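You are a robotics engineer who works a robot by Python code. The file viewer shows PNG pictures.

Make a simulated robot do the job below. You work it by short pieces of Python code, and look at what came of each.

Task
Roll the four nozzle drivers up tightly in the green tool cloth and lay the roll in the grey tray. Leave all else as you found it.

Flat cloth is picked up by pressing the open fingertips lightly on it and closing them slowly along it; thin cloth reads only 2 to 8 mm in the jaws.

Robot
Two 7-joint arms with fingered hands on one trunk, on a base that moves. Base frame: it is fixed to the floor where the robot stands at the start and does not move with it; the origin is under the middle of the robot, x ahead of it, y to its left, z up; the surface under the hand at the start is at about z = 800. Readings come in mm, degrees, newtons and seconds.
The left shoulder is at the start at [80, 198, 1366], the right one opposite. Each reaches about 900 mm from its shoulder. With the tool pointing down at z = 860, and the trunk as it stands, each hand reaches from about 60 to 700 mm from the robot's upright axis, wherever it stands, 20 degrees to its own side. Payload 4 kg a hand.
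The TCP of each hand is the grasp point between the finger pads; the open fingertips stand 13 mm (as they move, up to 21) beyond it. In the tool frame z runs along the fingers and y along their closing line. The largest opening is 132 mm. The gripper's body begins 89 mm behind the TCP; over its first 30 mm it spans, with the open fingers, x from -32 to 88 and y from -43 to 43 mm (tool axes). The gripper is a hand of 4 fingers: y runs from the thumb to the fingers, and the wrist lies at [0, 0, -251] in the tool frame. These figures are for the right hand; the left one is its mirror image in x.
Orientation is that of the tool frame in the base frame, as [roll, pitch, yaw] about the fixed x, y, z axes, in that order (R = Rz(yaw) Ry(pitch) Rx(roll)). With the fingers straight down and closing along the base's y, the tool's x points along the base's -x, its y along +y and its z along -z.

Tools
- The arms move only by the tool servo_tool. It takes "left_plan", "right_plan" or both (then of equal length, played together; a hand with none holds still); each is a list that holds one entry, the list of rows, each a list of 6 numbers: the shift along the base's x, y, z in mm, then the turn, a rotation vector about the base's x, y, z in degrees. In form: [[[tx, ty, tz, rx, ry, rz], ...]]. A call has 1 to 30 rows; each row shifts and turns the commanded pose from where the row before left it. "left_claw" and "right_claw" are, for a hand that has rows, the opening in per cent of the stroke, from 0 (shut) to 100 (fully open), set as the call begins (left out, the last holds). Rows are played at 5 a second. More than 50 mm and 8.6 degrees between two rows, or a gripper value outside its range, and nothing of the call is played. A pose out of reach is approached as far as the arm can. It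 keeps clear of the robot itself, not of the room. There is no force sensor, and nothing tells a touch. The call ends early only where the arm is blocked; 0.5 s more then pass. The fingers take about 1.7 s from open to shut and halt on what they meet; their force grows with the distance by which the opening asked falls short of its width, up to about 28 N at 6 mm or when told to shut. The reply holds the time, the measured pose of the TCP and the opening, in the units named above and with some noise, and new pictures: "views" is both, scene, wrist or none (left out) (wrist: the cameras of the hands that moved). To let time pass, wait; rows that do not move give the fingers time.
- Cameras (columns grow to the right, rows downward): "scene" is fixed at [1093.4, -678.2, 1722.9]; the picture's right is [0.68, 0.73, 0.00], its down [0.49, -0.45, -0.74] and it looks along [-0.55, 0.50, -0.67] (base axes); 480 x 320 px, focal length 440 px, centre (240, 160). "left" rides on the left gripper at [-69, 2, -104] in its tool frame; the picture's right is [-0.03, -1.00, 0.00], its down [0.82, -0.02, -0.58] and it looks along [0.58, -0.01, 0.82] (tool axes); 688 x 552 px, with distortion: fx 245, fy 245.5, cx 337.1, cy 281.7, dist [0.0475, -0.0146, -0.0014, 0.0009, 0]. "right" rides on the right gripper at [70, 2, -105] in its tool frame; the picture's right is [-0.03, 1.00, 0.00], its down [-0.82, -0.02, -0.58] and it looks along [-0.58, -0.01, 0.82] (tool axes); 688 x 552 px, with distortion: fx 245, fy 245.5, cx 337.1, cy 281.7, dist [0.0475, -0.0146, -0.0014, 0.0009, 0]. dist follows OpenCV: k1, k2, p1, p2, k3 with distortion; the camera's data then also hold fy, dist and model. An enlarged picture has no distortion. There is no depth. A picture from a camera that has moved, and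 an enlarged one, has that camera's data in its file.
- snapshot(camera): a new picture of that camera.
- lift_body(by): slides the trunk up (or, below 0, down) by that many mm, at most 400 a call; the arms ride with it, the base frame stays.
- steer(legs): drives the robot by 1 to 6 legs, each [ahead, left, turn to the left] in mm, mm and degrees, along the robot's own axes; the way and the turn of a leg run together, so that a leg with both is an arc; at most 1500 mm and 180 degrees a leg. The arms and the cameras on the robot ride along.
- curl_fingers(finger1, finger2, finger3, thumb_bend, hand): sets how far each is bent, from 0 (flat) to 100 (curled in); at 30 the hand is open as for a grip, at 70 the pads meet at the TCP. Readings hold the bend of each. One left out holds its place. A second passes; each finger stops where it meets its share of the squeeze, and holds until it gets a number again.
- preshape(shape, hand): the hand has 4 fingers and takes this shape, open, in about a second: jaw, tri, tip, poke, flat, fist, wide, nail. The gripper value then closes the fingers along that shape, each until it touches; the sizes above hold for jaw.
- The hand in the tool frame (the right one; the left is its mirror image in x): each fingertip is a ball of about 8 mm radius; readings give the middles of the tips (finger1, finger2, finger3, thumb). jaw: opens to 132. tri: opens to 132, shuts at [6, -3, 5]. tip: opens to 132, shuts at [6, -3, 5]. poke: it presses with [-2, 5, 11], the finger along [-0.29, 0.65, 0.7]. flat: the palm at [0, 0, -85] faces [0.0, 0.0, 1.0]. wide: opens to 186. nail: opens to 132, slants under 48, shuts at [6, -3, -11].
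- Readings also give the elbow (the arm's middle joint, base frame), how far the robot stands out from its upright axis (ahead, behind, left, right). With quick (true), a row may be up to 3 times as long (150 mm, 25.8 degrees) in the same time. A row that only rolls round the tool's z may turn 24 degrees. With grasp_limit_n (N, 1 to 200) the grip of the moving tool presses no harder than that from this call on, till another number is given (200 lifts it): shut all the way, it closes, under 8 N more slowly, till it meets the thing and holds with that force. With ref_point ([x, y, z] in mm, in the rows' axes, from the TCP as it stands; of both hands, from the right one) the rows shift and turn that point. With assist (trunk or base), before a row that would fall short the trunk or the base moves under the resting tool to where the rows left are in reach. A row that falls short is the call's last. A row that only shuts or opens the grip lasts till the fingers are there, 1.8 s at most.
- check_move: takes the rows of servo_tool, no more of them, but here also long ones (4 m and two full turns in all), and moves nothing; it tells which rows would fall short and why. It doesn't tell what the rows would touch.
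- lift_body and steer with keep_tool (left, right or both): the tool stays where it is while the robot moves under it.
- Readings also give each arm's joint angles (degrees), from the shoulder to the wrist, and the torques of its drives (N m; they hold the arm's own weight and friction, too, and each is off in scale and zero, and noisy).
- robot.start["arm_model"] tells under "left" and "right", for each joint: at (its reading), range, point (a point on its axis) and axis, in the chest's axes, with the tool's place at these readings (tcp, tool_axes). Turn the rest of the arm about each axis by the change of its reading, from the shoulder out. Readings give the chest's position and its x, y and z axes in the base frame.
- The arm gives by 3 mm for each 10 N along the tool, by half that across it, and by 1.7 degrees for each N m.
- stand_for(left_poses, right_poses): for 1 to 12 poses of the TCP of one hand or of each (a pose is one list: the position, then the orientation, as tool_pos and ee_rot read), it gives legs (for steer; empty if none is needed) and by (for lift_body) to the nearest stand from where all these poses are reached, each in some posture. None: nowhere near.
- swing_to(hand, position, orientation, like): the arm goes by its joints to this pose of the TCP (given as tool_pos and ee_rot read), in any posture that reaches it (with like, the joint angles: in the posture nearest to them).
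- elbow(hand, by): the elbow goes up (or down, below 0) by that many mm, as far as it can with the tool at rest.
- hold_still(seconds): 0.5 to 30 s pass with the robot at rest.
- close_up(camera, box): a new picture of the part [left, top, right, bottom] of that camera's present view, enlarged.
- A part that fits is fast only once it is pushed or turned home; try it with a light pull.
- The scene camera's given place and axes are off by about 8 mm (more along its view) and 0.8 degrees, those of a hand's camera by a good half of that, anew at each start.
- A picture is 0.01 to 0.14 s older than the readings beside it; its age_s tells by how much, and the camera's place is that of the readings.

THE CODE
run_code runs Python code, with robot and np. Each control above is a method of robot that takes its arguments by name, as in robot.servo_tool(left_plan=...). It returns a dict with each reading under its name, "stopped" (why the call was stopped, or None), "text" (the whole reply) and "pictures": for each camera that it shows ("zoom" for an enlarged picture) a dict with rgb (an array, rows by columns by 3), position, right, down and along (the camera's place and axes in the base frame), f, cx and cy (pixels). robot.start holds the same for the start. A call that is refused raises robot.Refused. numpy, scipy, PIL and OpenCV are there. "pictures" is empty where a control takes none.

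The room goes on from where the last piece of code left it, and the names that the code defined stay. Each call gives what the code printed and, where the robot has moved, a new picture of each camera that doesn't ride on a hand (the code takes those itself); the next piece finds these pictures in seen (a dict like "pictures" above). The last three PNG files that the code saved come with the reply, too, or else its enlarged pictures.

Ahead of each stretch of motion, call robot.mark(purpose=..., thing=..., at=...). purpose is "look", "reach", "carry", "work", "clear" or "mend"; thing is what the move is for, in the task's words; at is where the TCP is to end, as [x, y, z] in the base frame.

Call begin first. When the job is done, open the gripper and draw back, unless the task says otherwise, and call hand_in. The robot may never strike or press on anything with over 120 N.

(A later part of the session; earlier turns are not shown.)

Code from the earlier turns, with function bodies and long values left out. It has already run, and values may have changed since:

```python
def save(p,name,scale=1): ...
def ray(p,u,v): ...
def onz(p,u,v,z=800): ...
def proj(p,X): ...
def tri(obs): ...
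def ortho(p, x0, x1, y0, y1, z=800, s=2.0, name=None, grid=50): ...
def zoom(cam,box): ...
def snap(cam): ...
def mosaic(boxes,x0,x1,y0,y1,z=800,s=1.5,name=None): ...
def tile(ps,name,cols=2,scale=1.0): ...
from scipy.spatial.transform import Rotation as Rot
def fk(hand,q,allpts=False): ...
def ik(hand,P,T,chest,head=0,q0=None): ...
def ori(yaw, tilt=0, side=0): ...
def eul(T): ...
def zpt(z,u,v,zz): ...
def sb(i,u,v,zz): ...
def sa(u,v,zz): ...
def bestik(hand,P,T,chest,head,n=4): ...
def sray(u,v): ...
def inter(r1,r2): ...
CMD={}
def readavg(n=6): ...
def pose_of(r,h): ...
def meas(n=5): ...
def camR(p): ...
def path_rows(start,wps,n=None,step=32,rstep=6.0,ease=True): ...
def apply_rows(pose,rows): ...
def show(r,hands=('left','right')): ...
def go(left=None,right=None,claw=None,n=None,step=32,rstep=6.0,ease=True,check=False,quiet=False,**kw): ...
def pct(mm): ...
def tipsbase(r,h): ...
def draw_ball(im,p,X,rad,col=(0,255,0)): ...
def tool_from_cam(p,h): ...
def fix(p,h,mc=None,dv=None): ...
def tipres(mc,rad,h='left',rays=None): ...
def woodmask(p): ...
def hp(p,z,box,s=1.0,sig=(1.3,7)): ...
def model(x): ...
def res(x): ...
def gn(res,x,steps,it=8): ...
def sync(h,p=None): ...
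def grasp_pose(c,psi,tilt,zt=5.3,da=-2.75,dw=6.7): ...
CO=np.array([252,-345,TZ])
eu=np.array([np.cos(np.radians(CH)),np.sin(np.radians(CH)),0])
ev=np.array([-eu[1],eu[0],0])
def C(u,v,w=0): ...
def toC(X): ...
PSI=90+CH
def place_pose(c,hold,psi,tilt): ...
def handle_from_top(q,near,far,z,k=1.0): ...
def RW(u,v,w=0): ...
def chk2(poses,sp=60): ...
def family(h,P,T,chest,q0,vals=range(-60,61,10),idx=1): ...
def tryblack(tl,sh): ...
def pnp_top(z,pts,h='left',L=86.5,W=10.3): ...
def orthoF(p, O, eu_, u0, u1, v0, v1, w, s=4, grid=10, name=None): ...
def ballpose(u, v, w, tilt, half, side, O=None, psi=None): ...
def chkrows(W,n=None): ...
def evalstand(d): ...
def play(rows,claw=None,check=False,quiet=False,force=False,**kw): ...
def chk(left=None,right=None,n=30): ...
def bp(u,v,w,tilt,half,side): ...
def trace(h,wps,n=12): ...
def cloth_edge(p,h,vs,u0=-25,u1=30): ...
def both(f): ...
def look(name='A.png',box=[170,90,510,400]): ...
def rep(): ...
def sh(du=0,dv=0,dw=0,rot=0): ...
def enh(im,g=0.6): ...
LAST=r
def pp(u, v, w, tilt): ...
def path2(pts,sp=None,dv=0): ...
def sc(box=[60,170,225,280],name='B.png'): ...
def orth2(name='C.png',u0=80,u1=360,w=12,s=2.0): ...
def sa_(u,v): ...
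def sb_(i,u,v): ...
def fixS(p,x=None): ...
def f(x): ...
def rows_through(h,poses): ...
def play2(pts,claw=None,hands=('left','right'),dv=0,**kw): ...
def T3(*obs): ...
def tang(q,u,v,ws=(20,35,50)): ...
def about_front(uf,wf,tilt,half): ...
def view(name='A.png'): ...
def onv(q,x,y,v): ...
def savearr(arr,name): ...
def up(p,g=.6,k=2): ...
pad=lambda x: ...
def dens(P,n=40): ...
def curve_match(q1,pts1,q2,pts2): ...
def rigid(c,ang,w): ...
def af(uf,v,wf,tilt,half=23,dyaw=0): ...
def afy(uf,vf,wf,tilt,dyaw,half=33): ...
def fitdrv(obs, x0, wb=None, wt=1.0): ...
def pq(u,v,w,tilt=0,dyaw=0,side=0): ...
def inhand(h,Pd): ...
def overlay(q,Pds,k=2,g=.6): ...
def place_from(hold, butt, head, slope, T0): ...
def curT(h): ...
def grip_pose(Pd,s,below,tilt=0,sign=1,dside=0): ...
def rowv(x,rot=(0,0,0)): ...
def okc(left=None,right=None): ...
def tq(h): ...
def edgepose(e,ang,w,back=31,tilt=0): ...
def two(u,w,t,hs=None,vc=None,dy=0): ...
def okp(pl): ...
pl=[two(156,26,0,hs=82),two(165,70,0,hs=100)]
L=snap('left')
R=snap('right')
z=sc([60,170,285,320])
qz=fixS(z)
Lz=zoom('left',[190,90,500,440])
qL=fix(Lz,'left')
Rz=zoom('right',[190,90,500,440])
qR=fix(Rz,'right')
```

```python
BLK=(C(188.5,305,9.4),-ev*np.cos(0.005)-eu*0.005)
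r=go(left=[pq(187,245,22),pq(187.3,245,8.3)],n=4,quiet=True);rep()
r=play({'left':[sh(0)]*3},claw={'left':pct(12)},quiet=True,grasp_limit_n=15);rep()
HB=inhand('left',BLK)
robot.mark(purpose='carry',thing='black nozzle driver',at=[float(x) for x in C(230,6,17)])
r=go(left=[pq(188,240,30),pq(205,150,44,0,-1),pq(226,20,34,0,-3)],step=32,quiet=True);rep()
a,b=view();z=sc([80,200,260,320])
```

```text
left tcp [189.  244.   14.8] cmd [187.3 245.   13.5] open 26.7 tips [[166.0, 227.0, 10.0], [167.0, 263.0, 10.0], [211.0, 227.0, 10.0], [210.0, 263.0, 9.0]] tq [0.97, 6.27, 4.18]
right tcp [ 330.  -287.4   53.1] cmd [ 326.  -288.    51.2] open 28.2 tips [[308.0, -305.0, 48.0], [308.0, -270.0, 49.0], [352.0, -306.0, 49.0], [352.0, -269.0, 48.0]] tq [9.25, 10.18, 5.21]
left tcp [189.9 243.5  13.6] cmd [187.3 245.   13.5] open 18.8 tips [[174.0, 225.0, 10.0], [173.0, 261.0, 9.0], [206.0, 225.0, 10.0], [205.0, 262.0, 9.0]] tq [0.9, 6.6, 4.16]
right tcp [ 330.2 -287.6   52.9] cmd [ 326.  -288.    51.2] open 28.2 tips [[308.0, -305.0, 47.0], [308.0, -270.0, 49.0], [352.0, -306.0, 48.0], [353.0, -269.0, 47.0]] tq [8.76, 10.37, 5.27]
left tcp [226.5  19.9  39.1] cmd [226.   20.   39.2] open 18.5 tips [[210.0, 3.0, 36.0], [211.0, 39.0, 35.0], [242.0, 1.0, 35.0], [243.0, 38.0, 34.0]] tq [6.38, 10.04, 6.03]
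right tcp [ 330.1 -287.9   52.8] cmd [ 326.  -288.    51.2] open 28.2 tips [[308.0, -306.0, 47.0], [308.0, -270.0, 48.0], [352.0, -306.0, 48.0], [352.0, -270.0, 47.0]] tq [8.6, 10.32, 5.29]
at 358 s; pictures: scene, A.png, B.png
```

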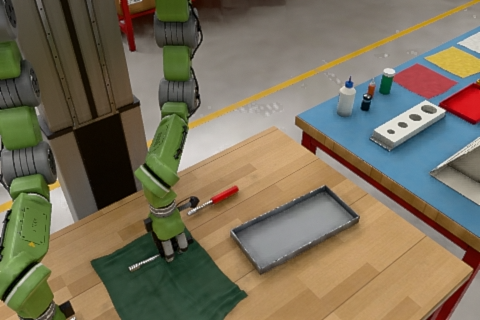

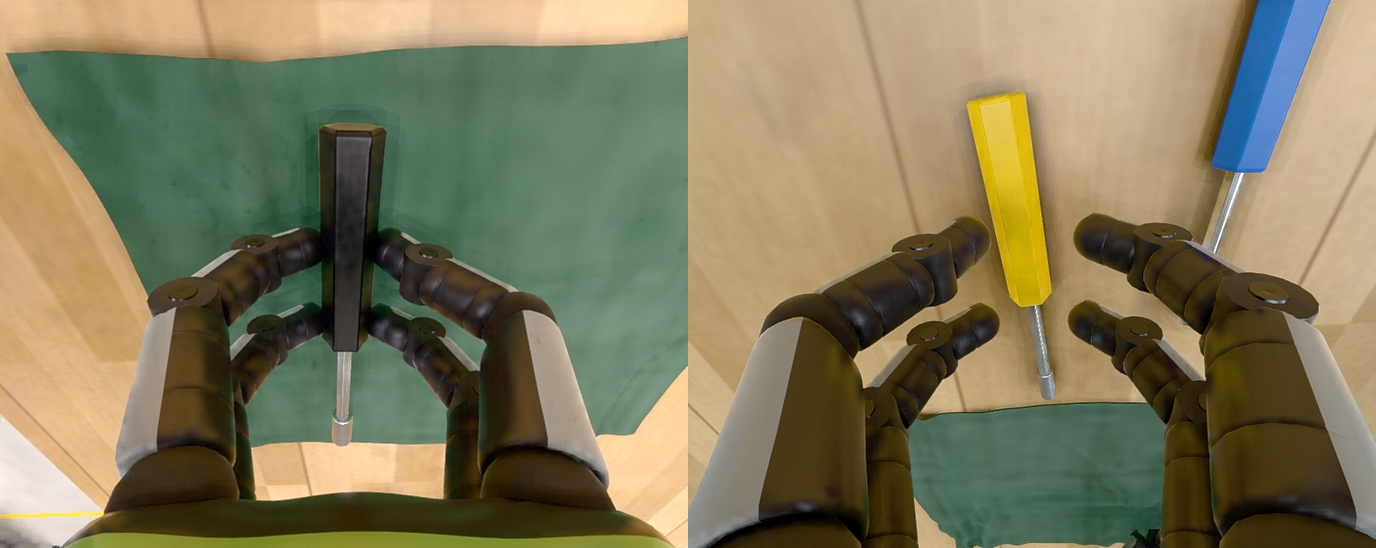

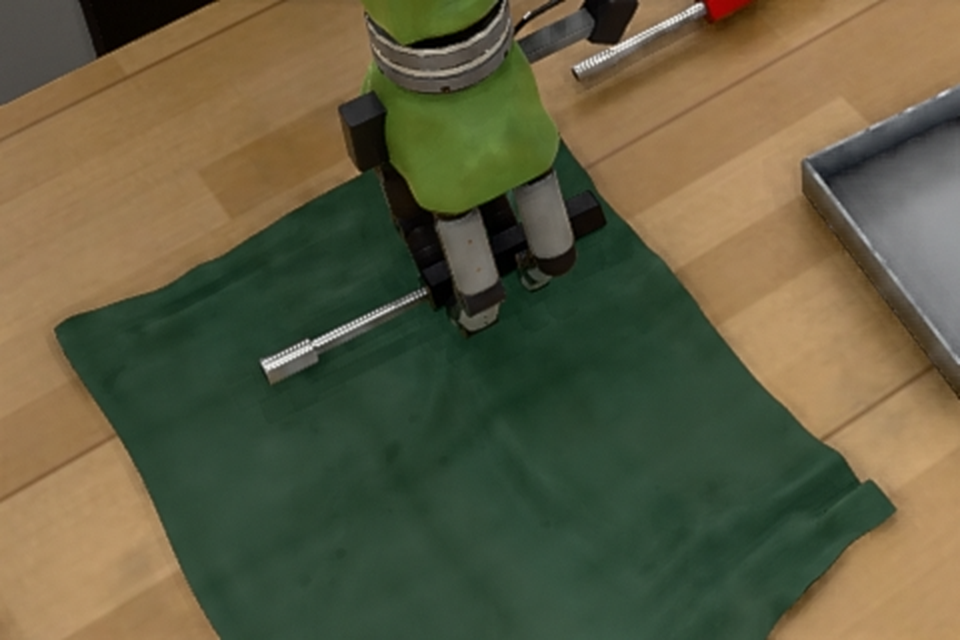

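```python
r=go(left=[pq(229,4.5,11.6,0,-3)],n=3,quiet=True);rep()
r=play({'left':[sh(0),sh(0,0,5),sh(0,0,14)]},claw={'left':pct(28)},quiet=True)
robot.mark(purpose='reach',thing='red nozzle driver',at=[float(x) for x in C(128,237,14)])
r=go(left=[pq(218,40,58,0,-2),pq(150,200,58,0,0),pq(128.5,237,38)],right=[pq(332,-289,42,0,6.8)],step=34,quiet=True);rep()
Lz=zoom('left',[190,90,500,440]);qL=fix(Lz,'left');Rz=zoom('right',[190,90,500,440]);qR=fix(Rz,'right');z=zoom('scene',[80,200,260,320]);qz=fixS(z)
tile([orthoF(qL,CO,eu,70,200,120,330,9.5,s=3.2,grid=10),orthoF(qR,CO,eu,270,400,-380,-170,9.5,s=3.2,grid=10),orthoF(qz,CO,eu,170,300,-130,80,11.8,s=3.2,grid=10)],'C.png')
```

```text
left tcp [231.6   4.8  17.2] cmd [229.    4.5  16.8] open 18.5 tips [[215.0, -12.0, 14.0], [216.0, 24.0, 13.0], [247.0, -14.0, 13.0], [248.0, 23.0, 12.0]] tq [6.95, 10.07, 5.87]
right tcp [ 330.1 -287.8   52.8] cmd [ 326.  -288.    51.2] open 28.2 tips [[308.0, -306.0, 47.0], [308.0, -270.0, 48.0], [352.0, -306.0, 48.0], [352.0, -270.0, 47.0]] tq [9.16, 10.34, 5.26]
left tcp [129.  237.2  44.2] cmd [128.5 237.   43.2] open 28.0 tips [[107.0, 219.0, 40.0], [107.0, 255.0, 39.0], [151.0, 220.0, 39.0], [151.0, 255.0, 38.0]] tq [-1.78, 6.17, 5.28]
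right tcp [ 333.5 -289.9   48.8] cmd [ 332.  -289.    47.2] open 28.2 tips [[314.0, -310.0, 43.0], [310.0, -275.0, 45.0], [353.0, -269.0, 43.0], [357.0, -305.0, 44.0]] tq [9.44, 10.29, 5.65]
at 364 s; pictures: scene, C.png
```

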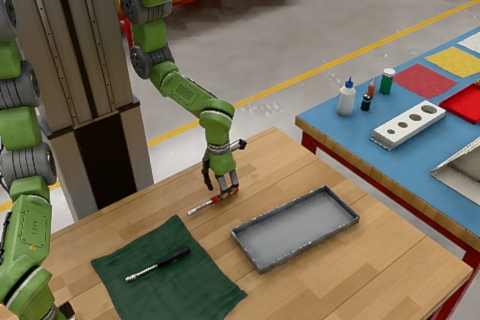

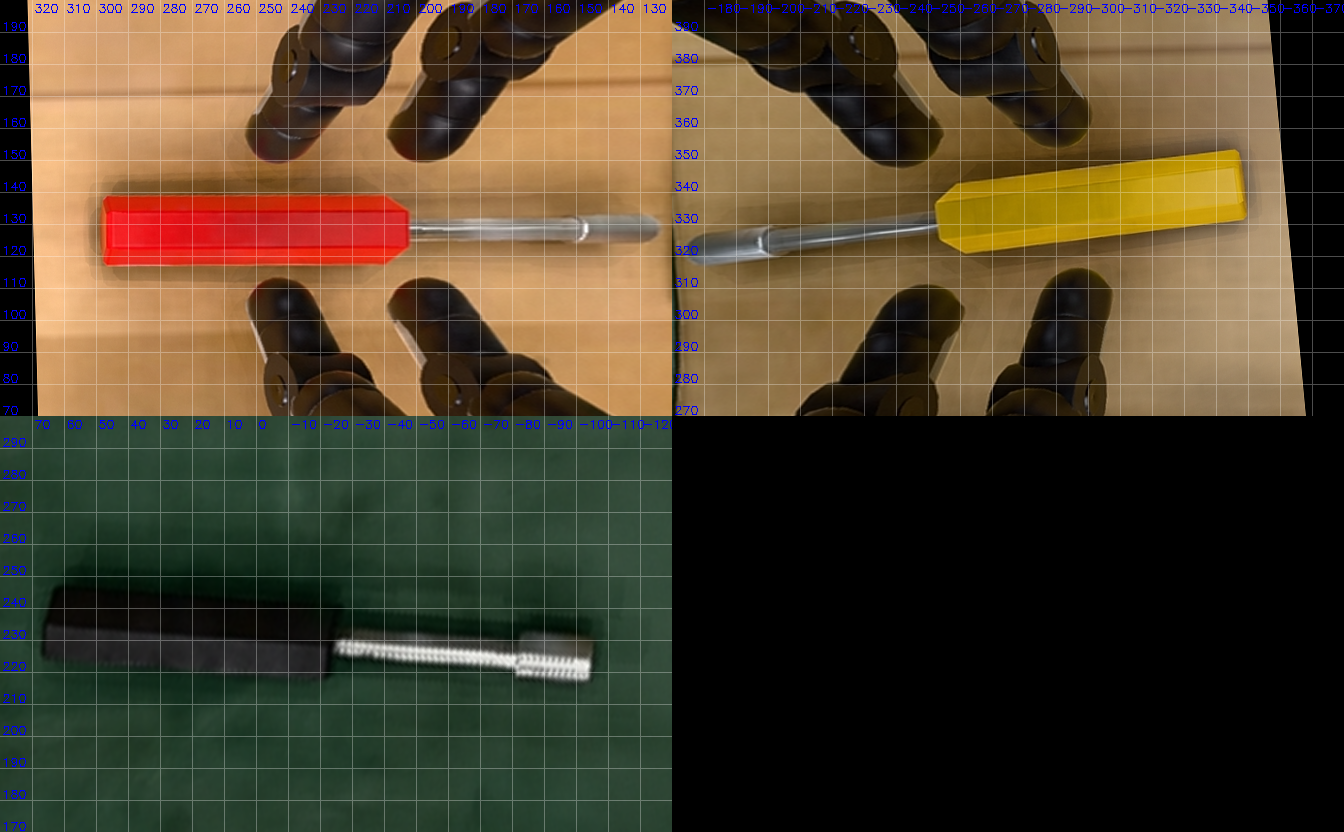

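```python
r=go(left=[pq(127.3,237,8.0)],right=[pq(334,-289.5,7.2,0,7)],n=4,quiet=True);rep()
r=play({'left':[sh(0)]*3,'right':[sh(0)]*3},claw={'left':pct(12),'right':pct(13)},quiet=True,grasp_limit_n=14);rep()
HRd=inhand('left',(C(128.3,297,9.4),-ev));HY=inhand('right',(C(343.3,-347.5,9.4),np.cos(np.radians(97))*eu+np.sin(np.radians(97))*ev))
print(np.round(HRd[0],1),np.round(HY[0],1))
robot.mark(purpose='carry',thing='red nozzle driver',at=[float(x) for x in C(281,6,17)])
r=go(left=[pq(130,232,30),pq(190,165,48,0,1),pq(265,50,44,0,3),pq(279,8,27,0,3.5)],right=[pq(333,-288,28,0,7),pq(290,-262,50,0,3),pq(255,-235,56,0,0)],step=32,quiet=True);rep()
a,b=view();z=sc([80,200,260,320])
```

```text
left tcp [129.  237.5  14.6] cmd [127.3 237.   13.2] open 28.1 tips [[107.0, 220.0, 10.0], [107.0, 255.0, 10.0], [151.0, 220.0, 9.0], [151.0, 255.0, 9.0]] tq [-1.42, 5.73, 4.87]
right tcp [ 336.8 -288.5   13.4] cmd [ 334.  -289.5   12.4] open 28.2 tips [[313.0, -274.0, 9.0], [317.0, -309.0, 8.0], [361.0, -304.0, 9.0], [357.0, -268.0, 8.0]] tq [9.57, 9.92, 5.19]
left tcp [129.4 237.5  14.2] cmd [127.3 237.   13.2] open 17.4 tips [[113.0, 220.0, 9.0], [112.0, 255.0, 9.0], [145.0, 219.0, 10.0], [145.0, 256.0, 10.0]] tq [-1.89, 5.63, 4.92]
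right tcp [ 338.6 -288.7   13. ] cmd [ 334.  -289.5   12.4] open 18.4 tips [[324.0, -308.0, 9.0], [320.0, -273.0, 8.0], [353.0, -269.0, 9.0], [356.0, -305.0, 8.0]] tq [9.71, 10.58, 5.58]
[-59.4   1.2   5.1] [59.   2.3  3.5]
left tcp [281.4   8.7  31. ] cmd [279.    8.   32.2] open 17.4 tips [[263.0, 25.0, 26.0], [266.0, -10.0, 26.0], [298.0, -9.0, 27.0], [295.0, 28.0, 26.0]] tq [9.21, 11.13, 6.0]
right tcp [ 259.5 -236.1   64. ] cmd [ 255.  -235.    61.2] open 18.4 tips [[243.0, -253.0, 60.0], [243.0, -218.0, 59.0], [275.0, -254.0, 59.0], [276.0, -217.0, 60.0]] tq [4.68, 9.29, 5.56]
at 370 s; pictures: scene, A.png, B.png
```

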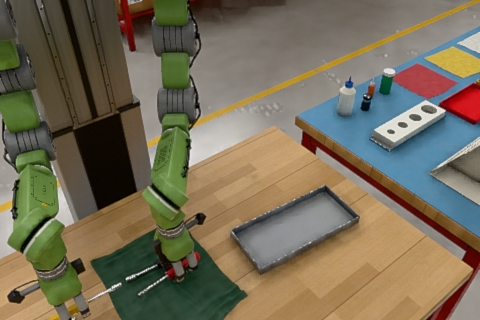

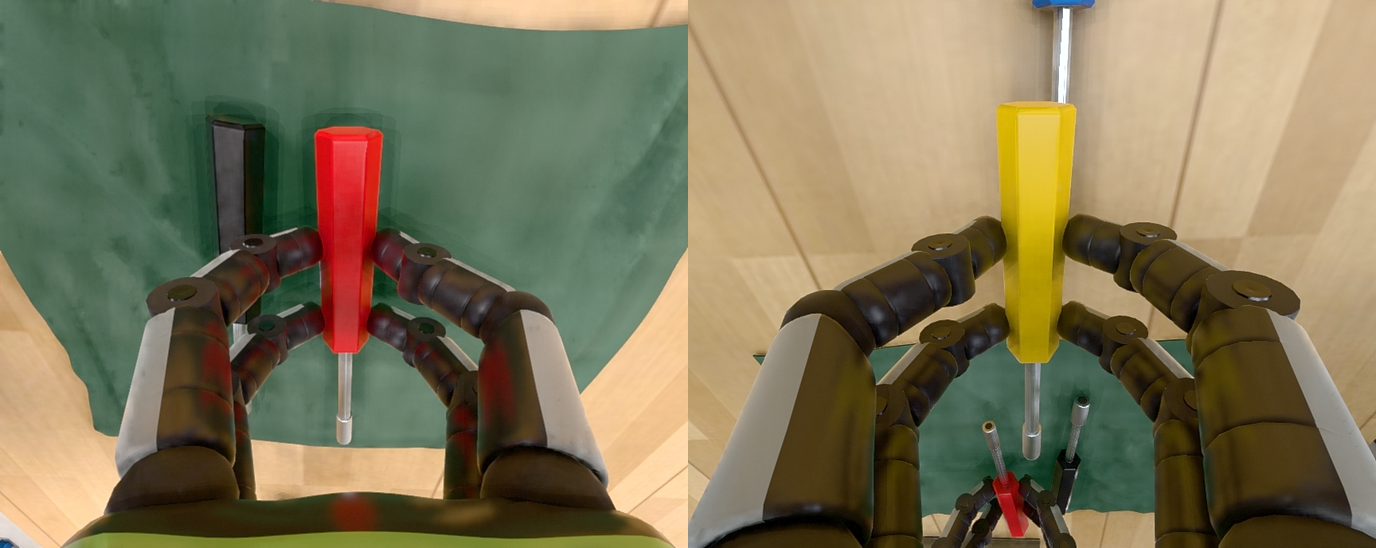

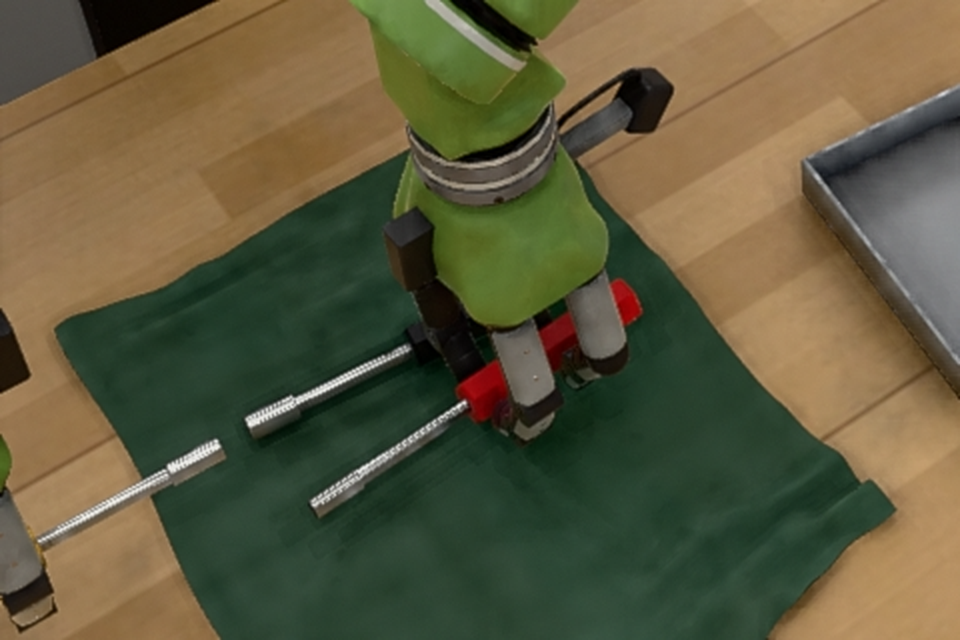

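```python
r=go(left=[pq(278.5,6,11.8,0,3.5)],n=3,quiet=True);rep()
r=play({'left':[sh(0),sh(0,0,7),sh(0,2,14)]},claw={'left':pct(27)},quiet=True)
robot.mark(purpose='work',thing='black and red nozzle drivers: push them together',at=[float(x) for x in C(256,42,19)])
r=play({'left':rows_through('left',[pq(273,18,40,0,2.5),pq(262,34,40,0,1),pq(256,41,34,0,0)])},claw={'left':pct(81)},quiet=True);rep()
Lz=zoom('left',[190,110,500,440]);qL=fix(Lz,'left');z=zoom('scene',[80,200,260,320]);qz=fixS(z)
tile([orthoF(qL,CO,eu,190,320,-130,80,11.8,s=3.2,grid=10),orthoF(qz,CO,eu,190,320,-130,80,11.8,s=3.2,grid=10)],'C.png')
```

```text
left tcp [279.7   5.2  17.3] cmd [278.5   6.   17. ] open 17.4 tips [[265.0, -13.0, 12.0], [261.0, 22.0, 12.0], [294.0, 24.0, 13.0], [296.0, -12.0, 13.0]] tq [9.08, 10.96, 5.73]
right tcp [ 259.5 -235.9   64.1] cmd [ 255.  -235.    61.2] open 18.4 tips [[243.0, -253.0, 60.0], [243.0, -218.0, 60.0], [275.0, -254.0, 59.0], [276.0, -217.0, 60.0]] tq [4.33, 9.28, 5.68]
left tcp [257.6  41.6  38.4] cmd [256.   41.   39.2] open 80.3 tips [[210.0, 24.0, 32.0], [210.0, 60.0, 32.0], [305.0, 60.0, 33.0], [306.0, 24.0, 33.0]] tq [7.3, 10.14, 6.27]
right tcp [ 259.  -236.4   64.3] cmd [ 255.  -235.    61.2] open 18.3 tips [[243.0, -254.0, 60.0], [242.0, -219.0, 60.0], [274.0, -254.0, 60.0], [275.0, -218.0, 60.0]] tq [4.33, 9.49, 5.48]
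at 374 s; pictures: scene, C.png
```

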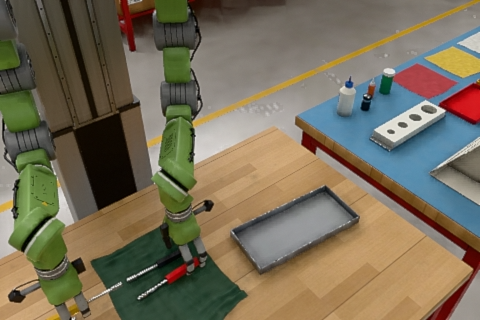

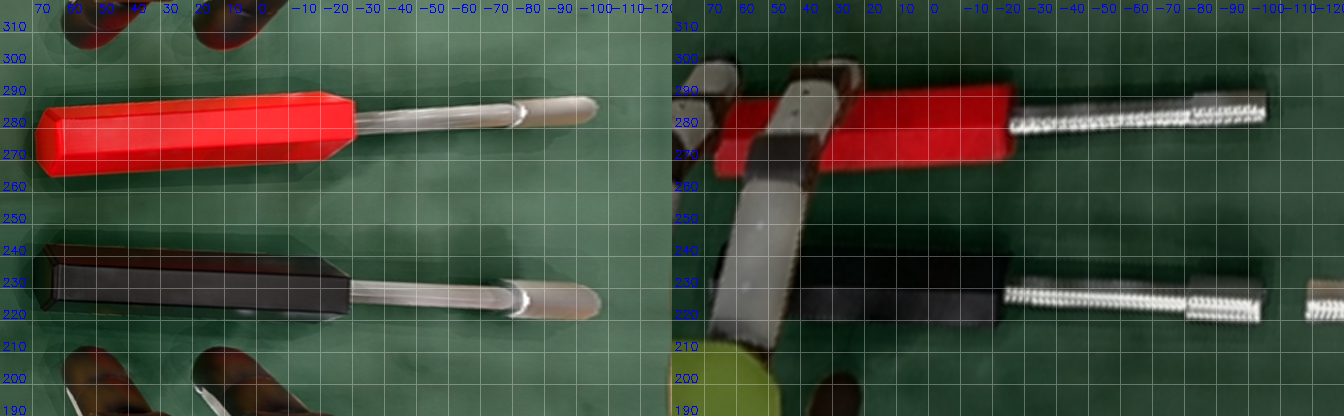

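```python
r=go(left=[pq(254,41,14)],n=3,quiet=True)
r=play({'left':[sh(0)]*2},claw={'left':pct(56)},quiet=True,grasp_limit_n=6)
r=play({'left':[sh(0)]*3},claw={'left':pct(46)},quiet=True,grasp_limit_n=6);rep()
Lz=zoom('left',[190,110,500,440]);qL=fix(Lz,'left');z=zoom('scene',[80,200,260,320]);qz=fixS(z)
tile([orthoF(qL,CO,eu,190,320,-130,80,11.8,s=3.2,grid=10),orthoF(qz,CO,eu,190,320,-130,80,11.8,s=3.2,grid=10)],'C.png')
```

```text
left tcp [256.2  40.1  18.8] cmd [254.   41.   19.2] open 47.5 tips [[225.0, 22.0, 13.0], [225.0, 58.0, 14.0], [287.0, 22.0, 14.0], [287.0, 59.0, 13.0]] tq [6.62, 10.29, 5.71]
right tcp [ 258.3 -235.4   63. ] cmd [ 255.  -235.    61.2] open 17.8 tips [[242.0, -252.0, 59.0], [242.0, -218.0, 58.0], [274.0, -253.0, 58.0], [275.0, -217.0, 58.0]] tq [4.25, 9.48, 5.95]
at 377 s; pictures: scene, C.png
```

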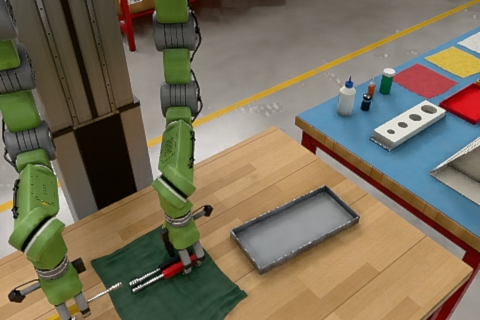

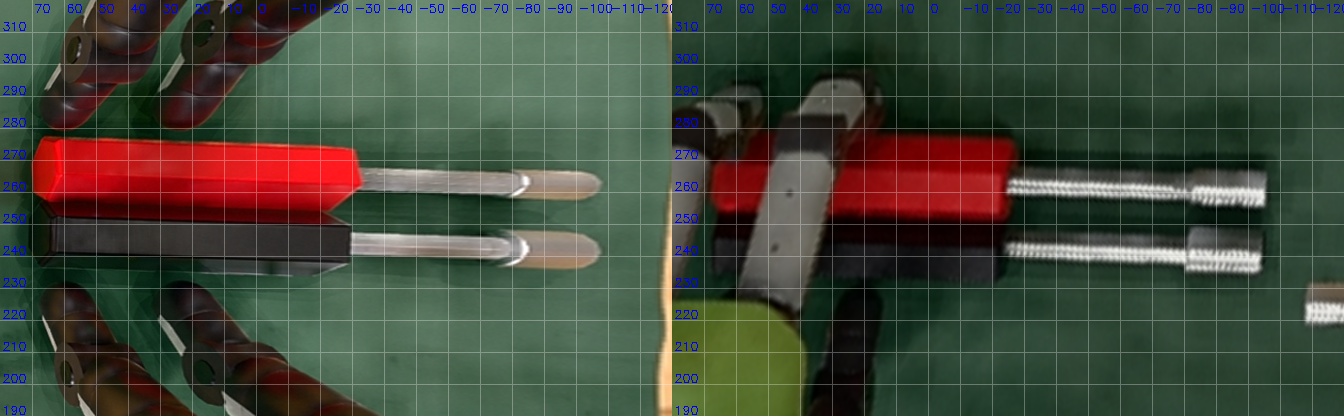

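```python
Rz=zoom('right',[290,100,410,420]);qR=fix(Rz,'right');zs=zoom('scene',[55,255,175,320]);qs=fixS(zs)
Pn=np.array(LAST['right_tool_pos']);Tn=curT('right');Yp=(Pn+Tn@HY[0],Tn@HY[1])
savearr(np.hstack([overlay(qR,[Yp],1),overlay(qs,[Yp],2)[:548]]),'A.png')
print(np.round(toC(Yp[0]),1),np.round(toC(Yp[0]+172*Yp[1]),1))
```

```text
[ 256.3 -294.4   59.7] [ 254.8 -122.4   58.8]
at 377 s; pictures: A.png
```

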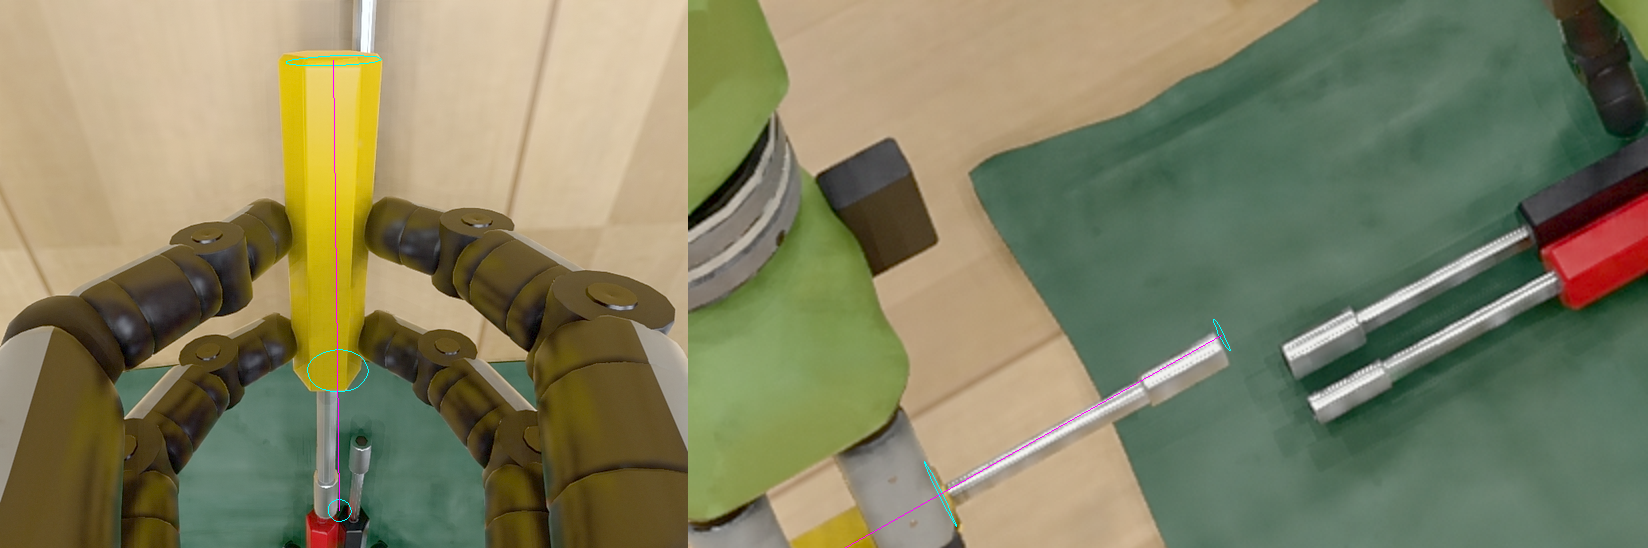

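```python
YEL=fitdrv([(qR,330,56,0),(qR,327,375,88),(qR,325,506,170),(qs,(1218-688)/2,350/2,170),(qs,(947-688)/2,491/2,88)],[256,-294,60,90,0])
HY=inhand('right',YEL);print(np.round(HY[0],1),np.round(HY[1],3))
def tip_pose(hold,tip,head,slope,T0,L=170):
    h,s=np.radians([head,slope]);d=np.array([np.cos(s)*np.cos(h),np.cos(s)*np.sin(h),np.sin(s)])
    return place_from(hold,np.array(tip)-L*d,head,slope,T0)
T0=ori(PSI,0)
Pq=tip_pose(HY,(251,-42,28),90,-9,T0)
robot.mark(purpose='work',thing='red nozzle driver: nudge its shaft aside to seat the yellow one',at=[float(x) for x in Pq[0]])
r=go(left=[pq(251.5,41,14,0,5)],right=[Pq],claw={'left':pct(53)},step=22,quiet=True);rep()
Rz=zoom('right',[290,280,400,420]);qR=fix(Rz,'right');Lz=zoom('left',[280,280,400,430]);qL=fix(Lz,'left');zs=zoom('scene',[115,250,187,298]);qs=fixS(zs)
savearr(np.hstack([enh(Lz['rgb'],.6),enh(Rz['rgb'],.6)]),'A.png');savearr(up(zs,.6,2),'B.png')
```

```text
butt [ 257.1 -294.6   66. ] head,slope [88.9 -2.3] shoulder [ 258.7 -206.7   62.5] tip [ 260.3 -122.8   59. ] res 2.0
[59.2  1.5 -2.8] [-0.999 -0.024  0.037]
left tcp [253.3  40.2  17.7] cmd [251.5  41.   19.2] open 53.0 tips [[222.0, 19.0, 13.0], [218.0, 55.0, 13.0], [290.0, 25.0, 13.0], [286.0, 62.0, 12.0]] tq [7.04, 9.57, 5.45]
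right tcp [ 255.  -152.1   46.8] cmd [ 251.1 -151.4   44.7] open 17.8 tips [[239.0, -170.0, 45.0], [238.0, -135.0, 40.0], [270.0, -170.0, 44.0], [271.0, -134.0, 40.0]] tq [4.66, 8.39, 5.36]
at 379 s; pictures: scene, A.png, B.png
```

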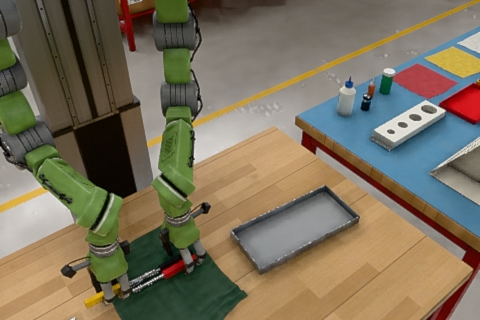

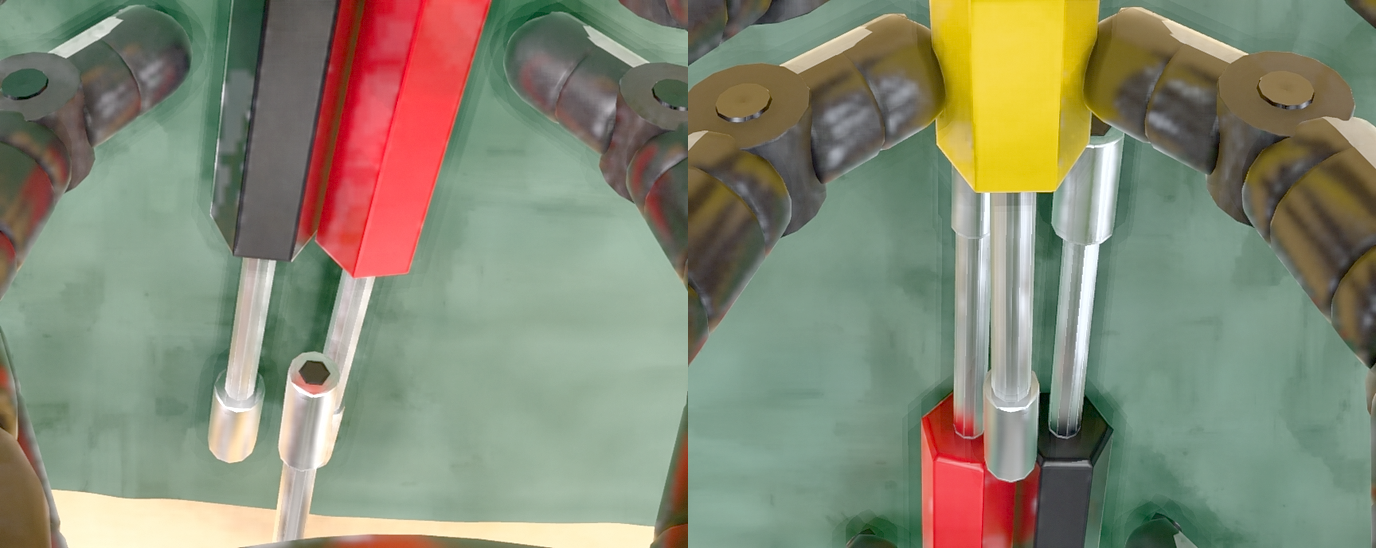

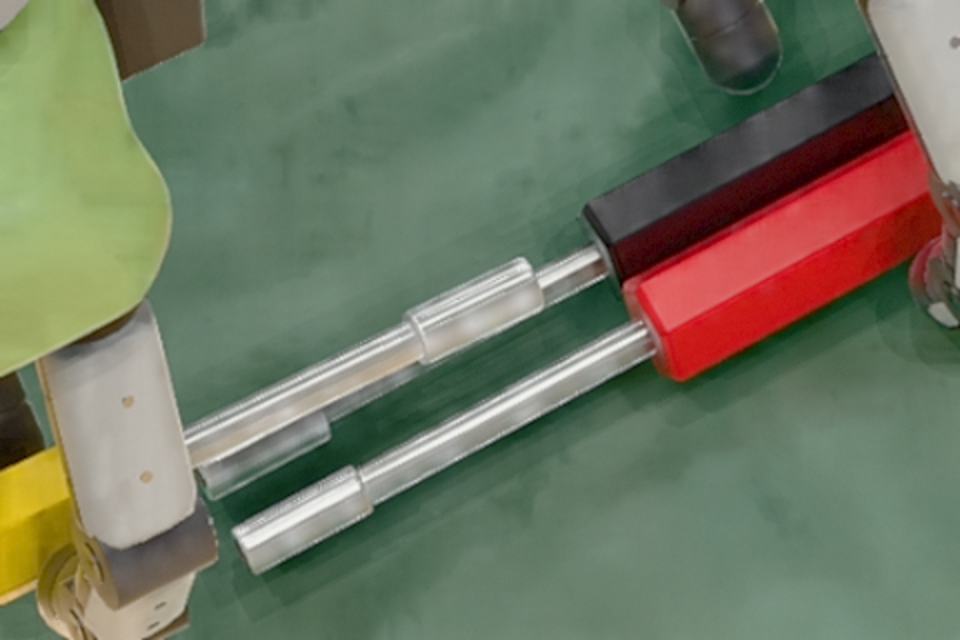

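```python
rep()
a,b=view()
print(HY)
```

```text
left tcp [253.3  40.2  17.7] cmd [251.5  41.   19.2] open 53.0 tips [[222.0, 19.0, 13.0], [218.0, 55.0, 13.0], [290.0, 25.0, 13.0], [286.0, 62.0, 12.0]] tq [7.04, 9.57, 5.45]
right tcp [ 255.  -152.1   46.8] cmd [ 251.1 -151.4   44.7] open 17.8 tips [[239.0, -170.0, 45.0], [238.0, -135.0, 40.0], [270.0, -170.0, 44.0], [271.0, -134.0, 40.0]] tq [4.66, 8.39, 5.36]
(array([59.21077707,  1.52855824, -2.83669953]), array([-0.99901957, -0.02384887,  0.03729779]))
at 379 s; pictures: A.png
```

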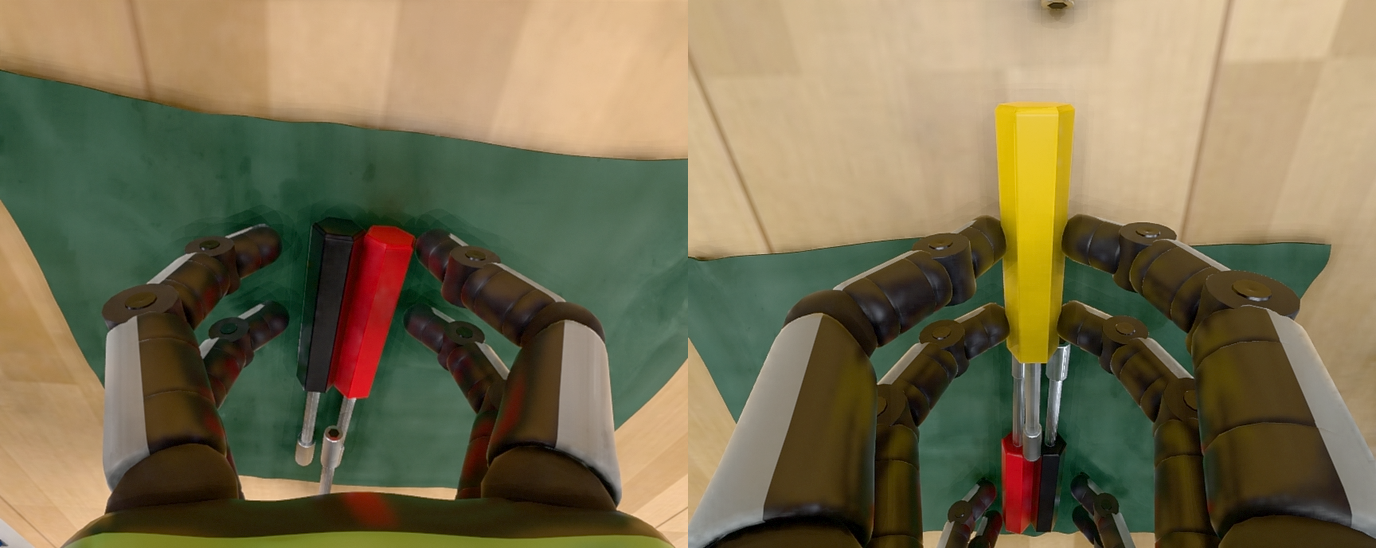

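```python
T0=ori(PSI,0)
w1=tip_pose(HY,(250.5,-22,34),90,-5,T0)
w2=place_from(HY,(250.5,-121,30),90,0,T0)
print(toC(w1[0]),toC(w2[0]))
l1=pq(251.5,46,48,0,5);l2=pq(200,62,70,0,2);l3=pq(140,62,65,0,0)
robot.mark(purpose='carry',thing='yellow nozzle driver',at=[float(x) for x in w2[0]])
def lerp(A,B,t):
    return A[0]+(B[0]-A[0])*t,Rot.from_rotvec(Rot.from_matrix(B[1]@A[1].T).as_rotvec()*t).as_matrix()@A[1]
L0=CMD['left'];R0=CMD['right']
Lp=[lerp(L0,l1,.4),l1,lerp(l1,l2,.5),l2,lerp(l2,l3,.5),lerp(l2,l3,.85),l3]
Rp=[lerp(R0,w1,.3),w1,lerp(w1,w2,.25),lerp(w1,w2,.5),lerp(w1,w2,.75),lerp(w1,w2,.93),w2]
r=play({'left':rows_through('left',Lp),'right':rows_through('right',Rp)},claw={'left':pct(53)},quiet=True)
rep();a,b=view()
```

```text
[ 250.61409985 -132.33828805   43.02522564] [250.61475113 -61.70501779  29.37438559]
left tcp [141.5  62.6  69.6] cmd [140.   62.   70.2] open 53.0 tips [[108.0, 44.0, 65.0], [108.0, 80.0, 65.0], [176.0, 44.0, 65.0], [176.0, 81.0, 64.0]] tq [1.93, 7.99, 5.76]
right tcp [254.5 -61.9  31.8] cmd [250.6 -61.7  29.4] open 17.8 tips [[238.0, -79.0, 27.0], [237.0, -45.0, 28.0], [270.0, -79.0, 27.0], [271.0, -44.0, 28.0]] tq [4.96, 8.71, 5.92]
at 382 s; pictures: scene, A.png
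```

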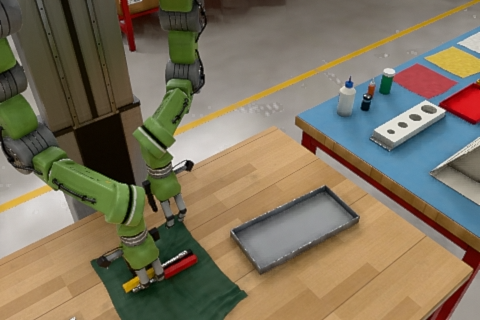

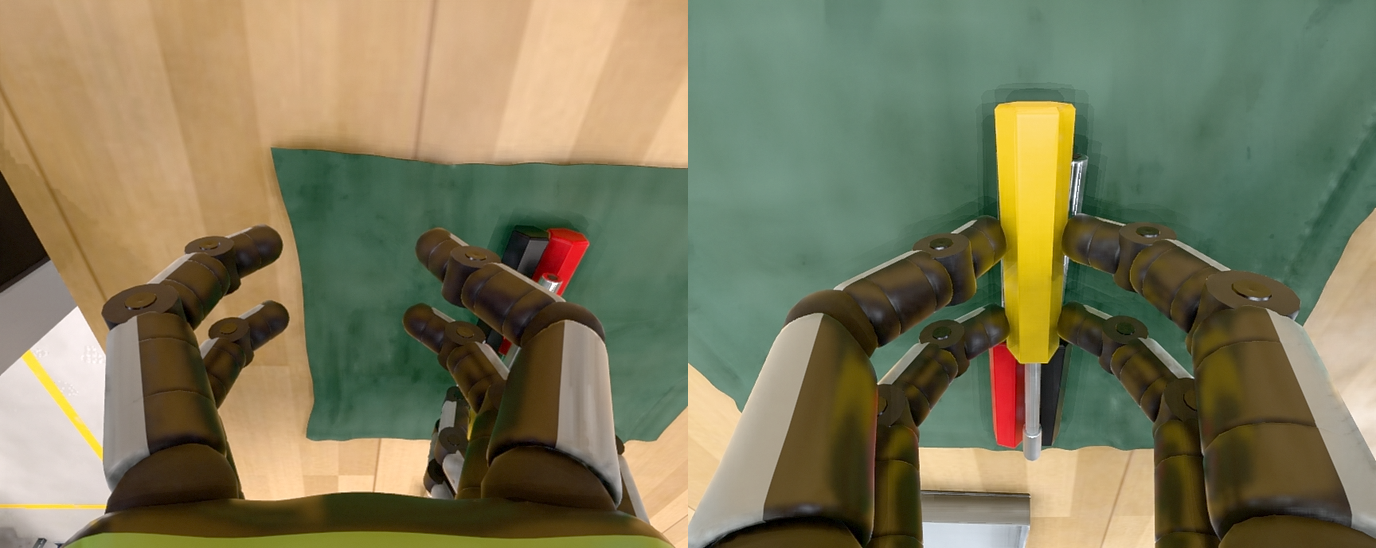

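```python
z=fix(zoom('right',[280,90,400,410]),'right');save(z,'B.png',1) if False else None
print(z['rgb'].shape,b['rgb'].shape)
R=snap('right');Rf=fix(R,'right')
tile([orthoF(Rf,CO,eu,210,300,-140,90,10,s=4,grid=10)],'C.png')
print(toC(Rf['position']))
```

```text
(548, 688, 3) (548, 688, 3)
[ 254.71234526 -131.88319919  127.17914729]
at 382 s; pictures: C.png
```

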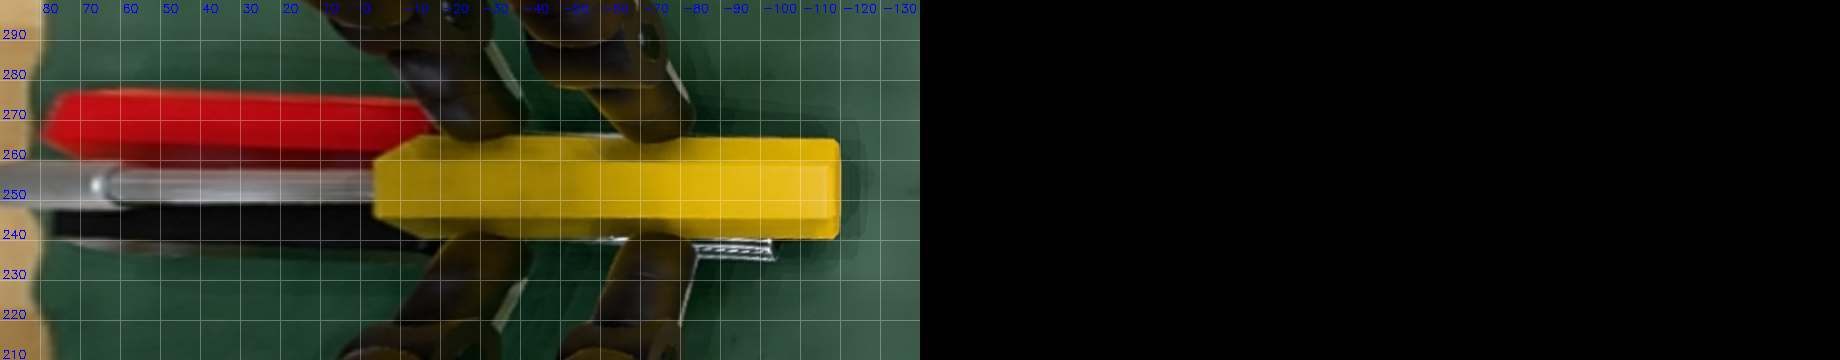

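```python
w3=place_from(HY,(248.3,-121,23.3),88.3,-0.5,T0)
r=go(right=[w3],n=3,quiet=True);rep()
r=play({'right':[[0]*6]*2},claw={'right':pct(23)},quiet=True);rep()
a,b=view()
```

```text
left tcp [140.4  62.9  69.4] cmd [140.   62.   70.2] open 53.0 tips [[107.0, 45.0, 65.0], [107.0, 81.0, 65.0], [175.0, 82.0, 64.0], [175.0, 45.0, 64.0]] tq [2.12, 8.28, 5.9]
right tcp [252.7 -61.9  24.2] cmd [250.2 -61.7  22.2] open 17.8 tips [[236.0, -79.0, 20.0], [236.0, -44.0, 20.0], [267.0, -80.0, 19.0], [269.0, -44.0, 20.0]] tq [4.86, 8.12, 4.71]
left tcp [140.9  62.9  69.4] cmd [140.   62.   70.2] open 53.0 tips [[108.0, 45.0, 65.0], [107.0, 81.0, 65.0], [176.0, 45.0, 64.0], [175.0, 82.0, 64.0]] tq [1.95, 8.64, 5.92]
right tcp [251.6 -61.6  24. ] cmd [250.2 -61.7  22.2] open 21.9 tips [[233.0, -80.0, 18.0], [233.0, -43.0, 20.0], [269.0, -80.0, 19.0], [270.0, -44.0, 20.0]] tq [3.79, 8.26, 5.72]
at 384 s; pictures: scene, A.png
```

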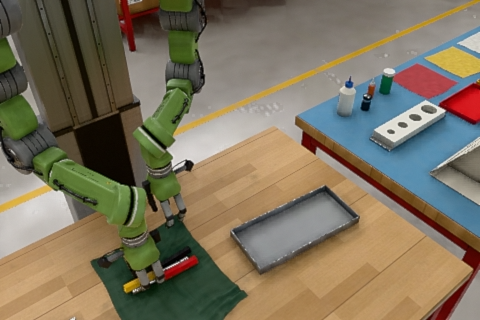

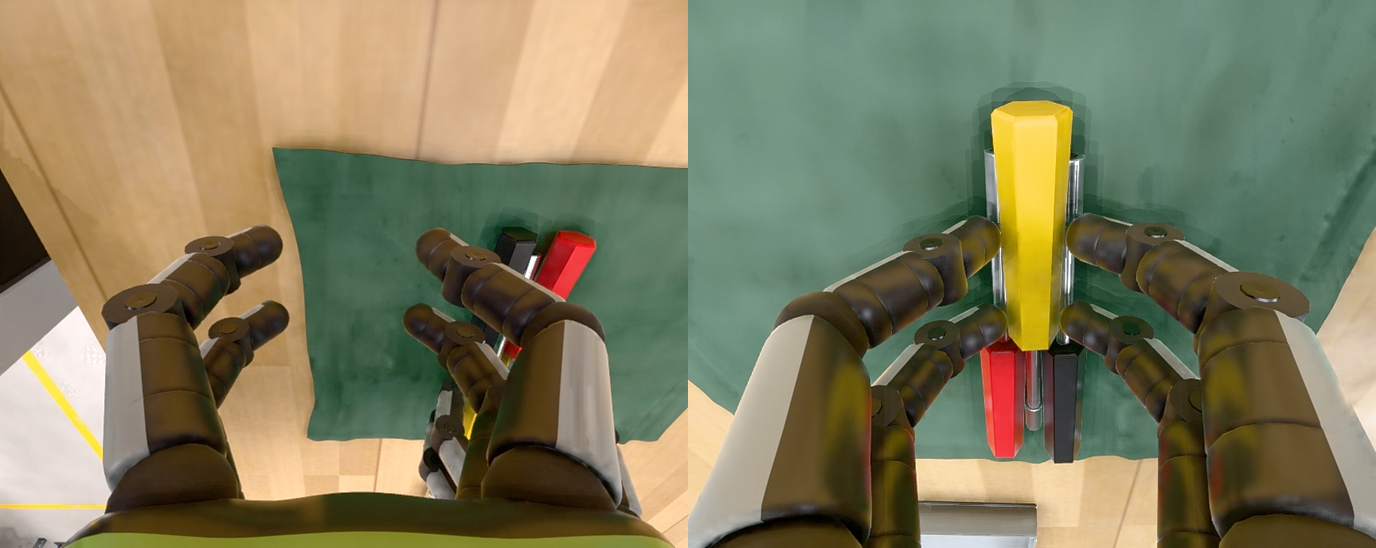

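```python
R=snap('right');Rf=fix(R,'right');L=snap('left');Lf=fix(L,'left')
A1=orthoF(Rf,CO,eu,205,305,-140,90,10,s=5,grid=10);A2=orthoF(Lf,CO,eu,205,305,-140,90,10,s=5,grid=10)
savearr(np.vstack([A1,A2]),'C.png')
z=sc([110,235,215,305])
```

```text
at 384 s; pictures: C.png, B.png
```

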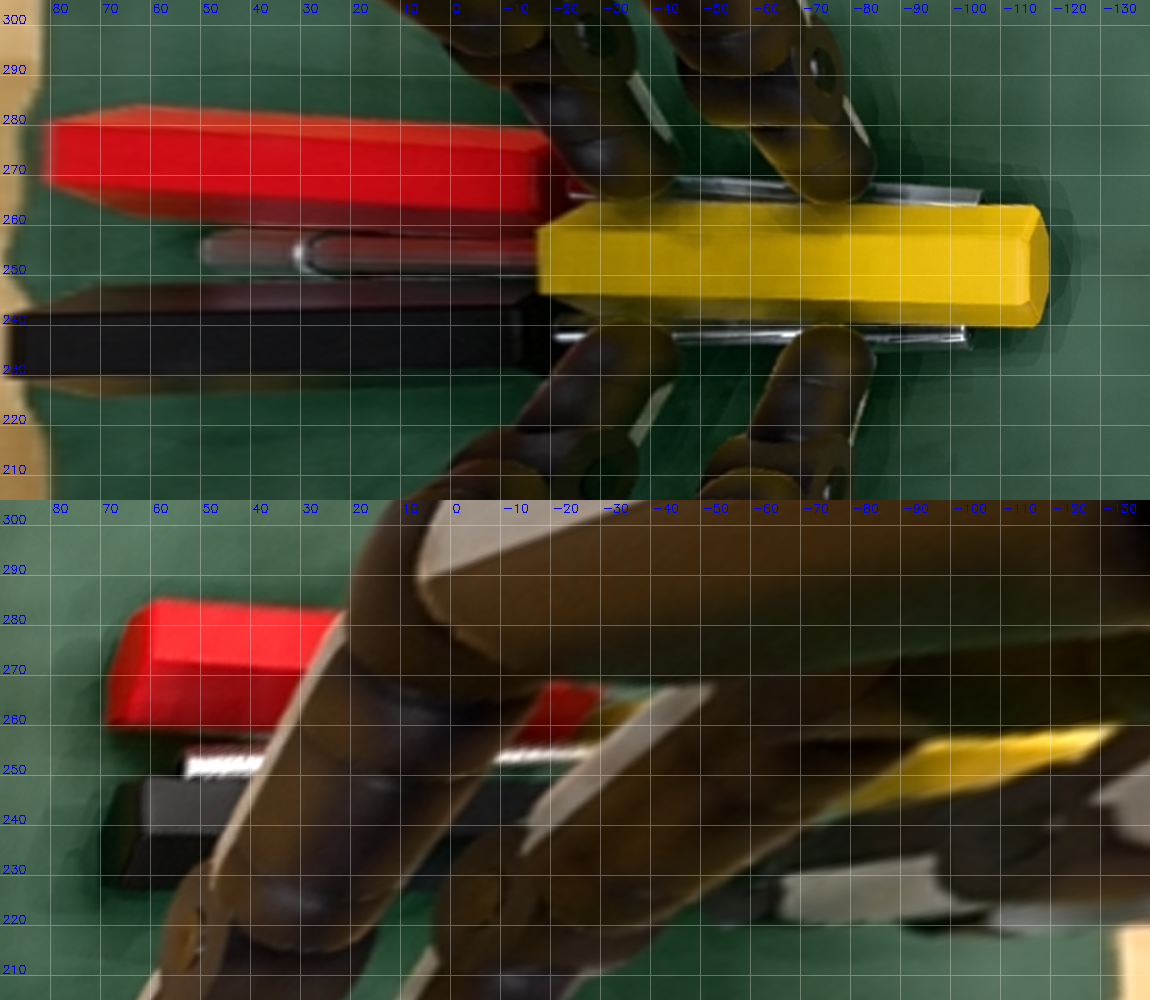

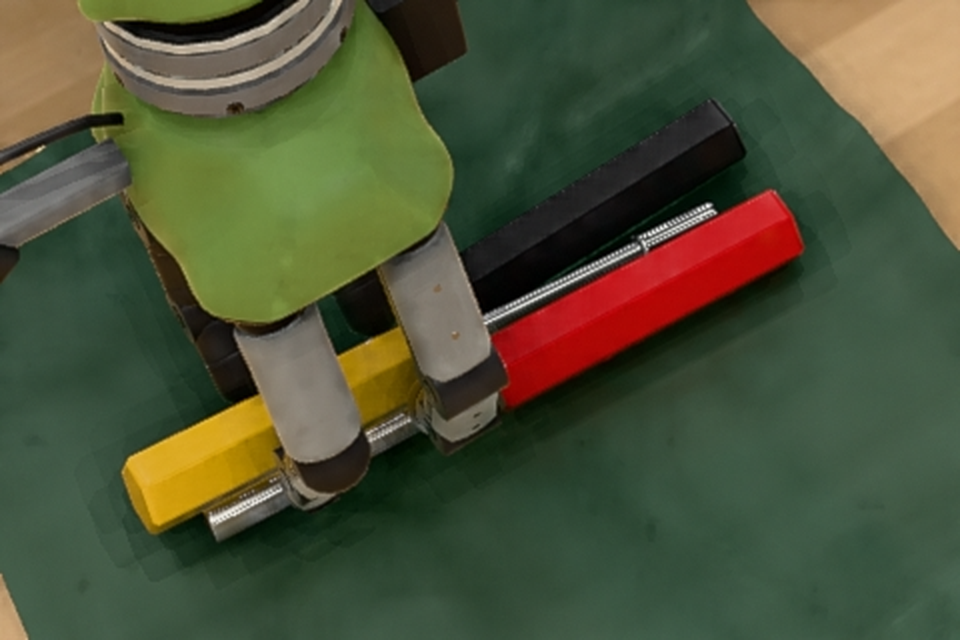

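```python
def longrows(h,poses): return rows_through(h,poses)
for sg in (1,-1):
    ps=[pq(250.2,-62,45,0,-2)]+[pq(250-5*t,-62-292*t,45+35*np.sin(min(1,t*2)*np.pi/2),0,-2+(sg*180+2)*t) for t in np.linspace(0,1,7)[1:]]+[pq(245,-354,8,0,sg*180),pq(245,-354,70,0,sg*180)]+[pq(250,-354+300*t,70,0,sg*180*(1-t)) for t in np.linspace(0,1,7)[1:]]+[pq(253,8,22,0,0)]
    r_=robot.check_move(right_plan=[[[float(x) for x in r] for r in rows_through('right',ps)]]);print(sg,r_['text'][:600])
```

```text
1 right hand would fall short: row 5, 6, 7, 8, 9, 10, 11 (row 5: the arm would meet the robot's body; short by 8.0 mm and 5.0 degrees; another posture of the arm reaches the last pose; with assist the robot looks for a place from which the rows are in reach)
right fingertips at the last pose, as now bent (base frame): [[487.0, -380.0, 824.0], [491.0, -345.0, 824.0], [528.0, -349.0, 824.0], [524.0, -384.0, 824.0]]
-1 every row is in reach
right fingertips at the last pose, as now bent (base frame): [[487.0, -380.0, 824.0], [491.0, -345.0, 824.0], [528.0, -349.0, 824.0], [524.0, -384.0, 824.0]]
at 384 s; pictures: scene
```

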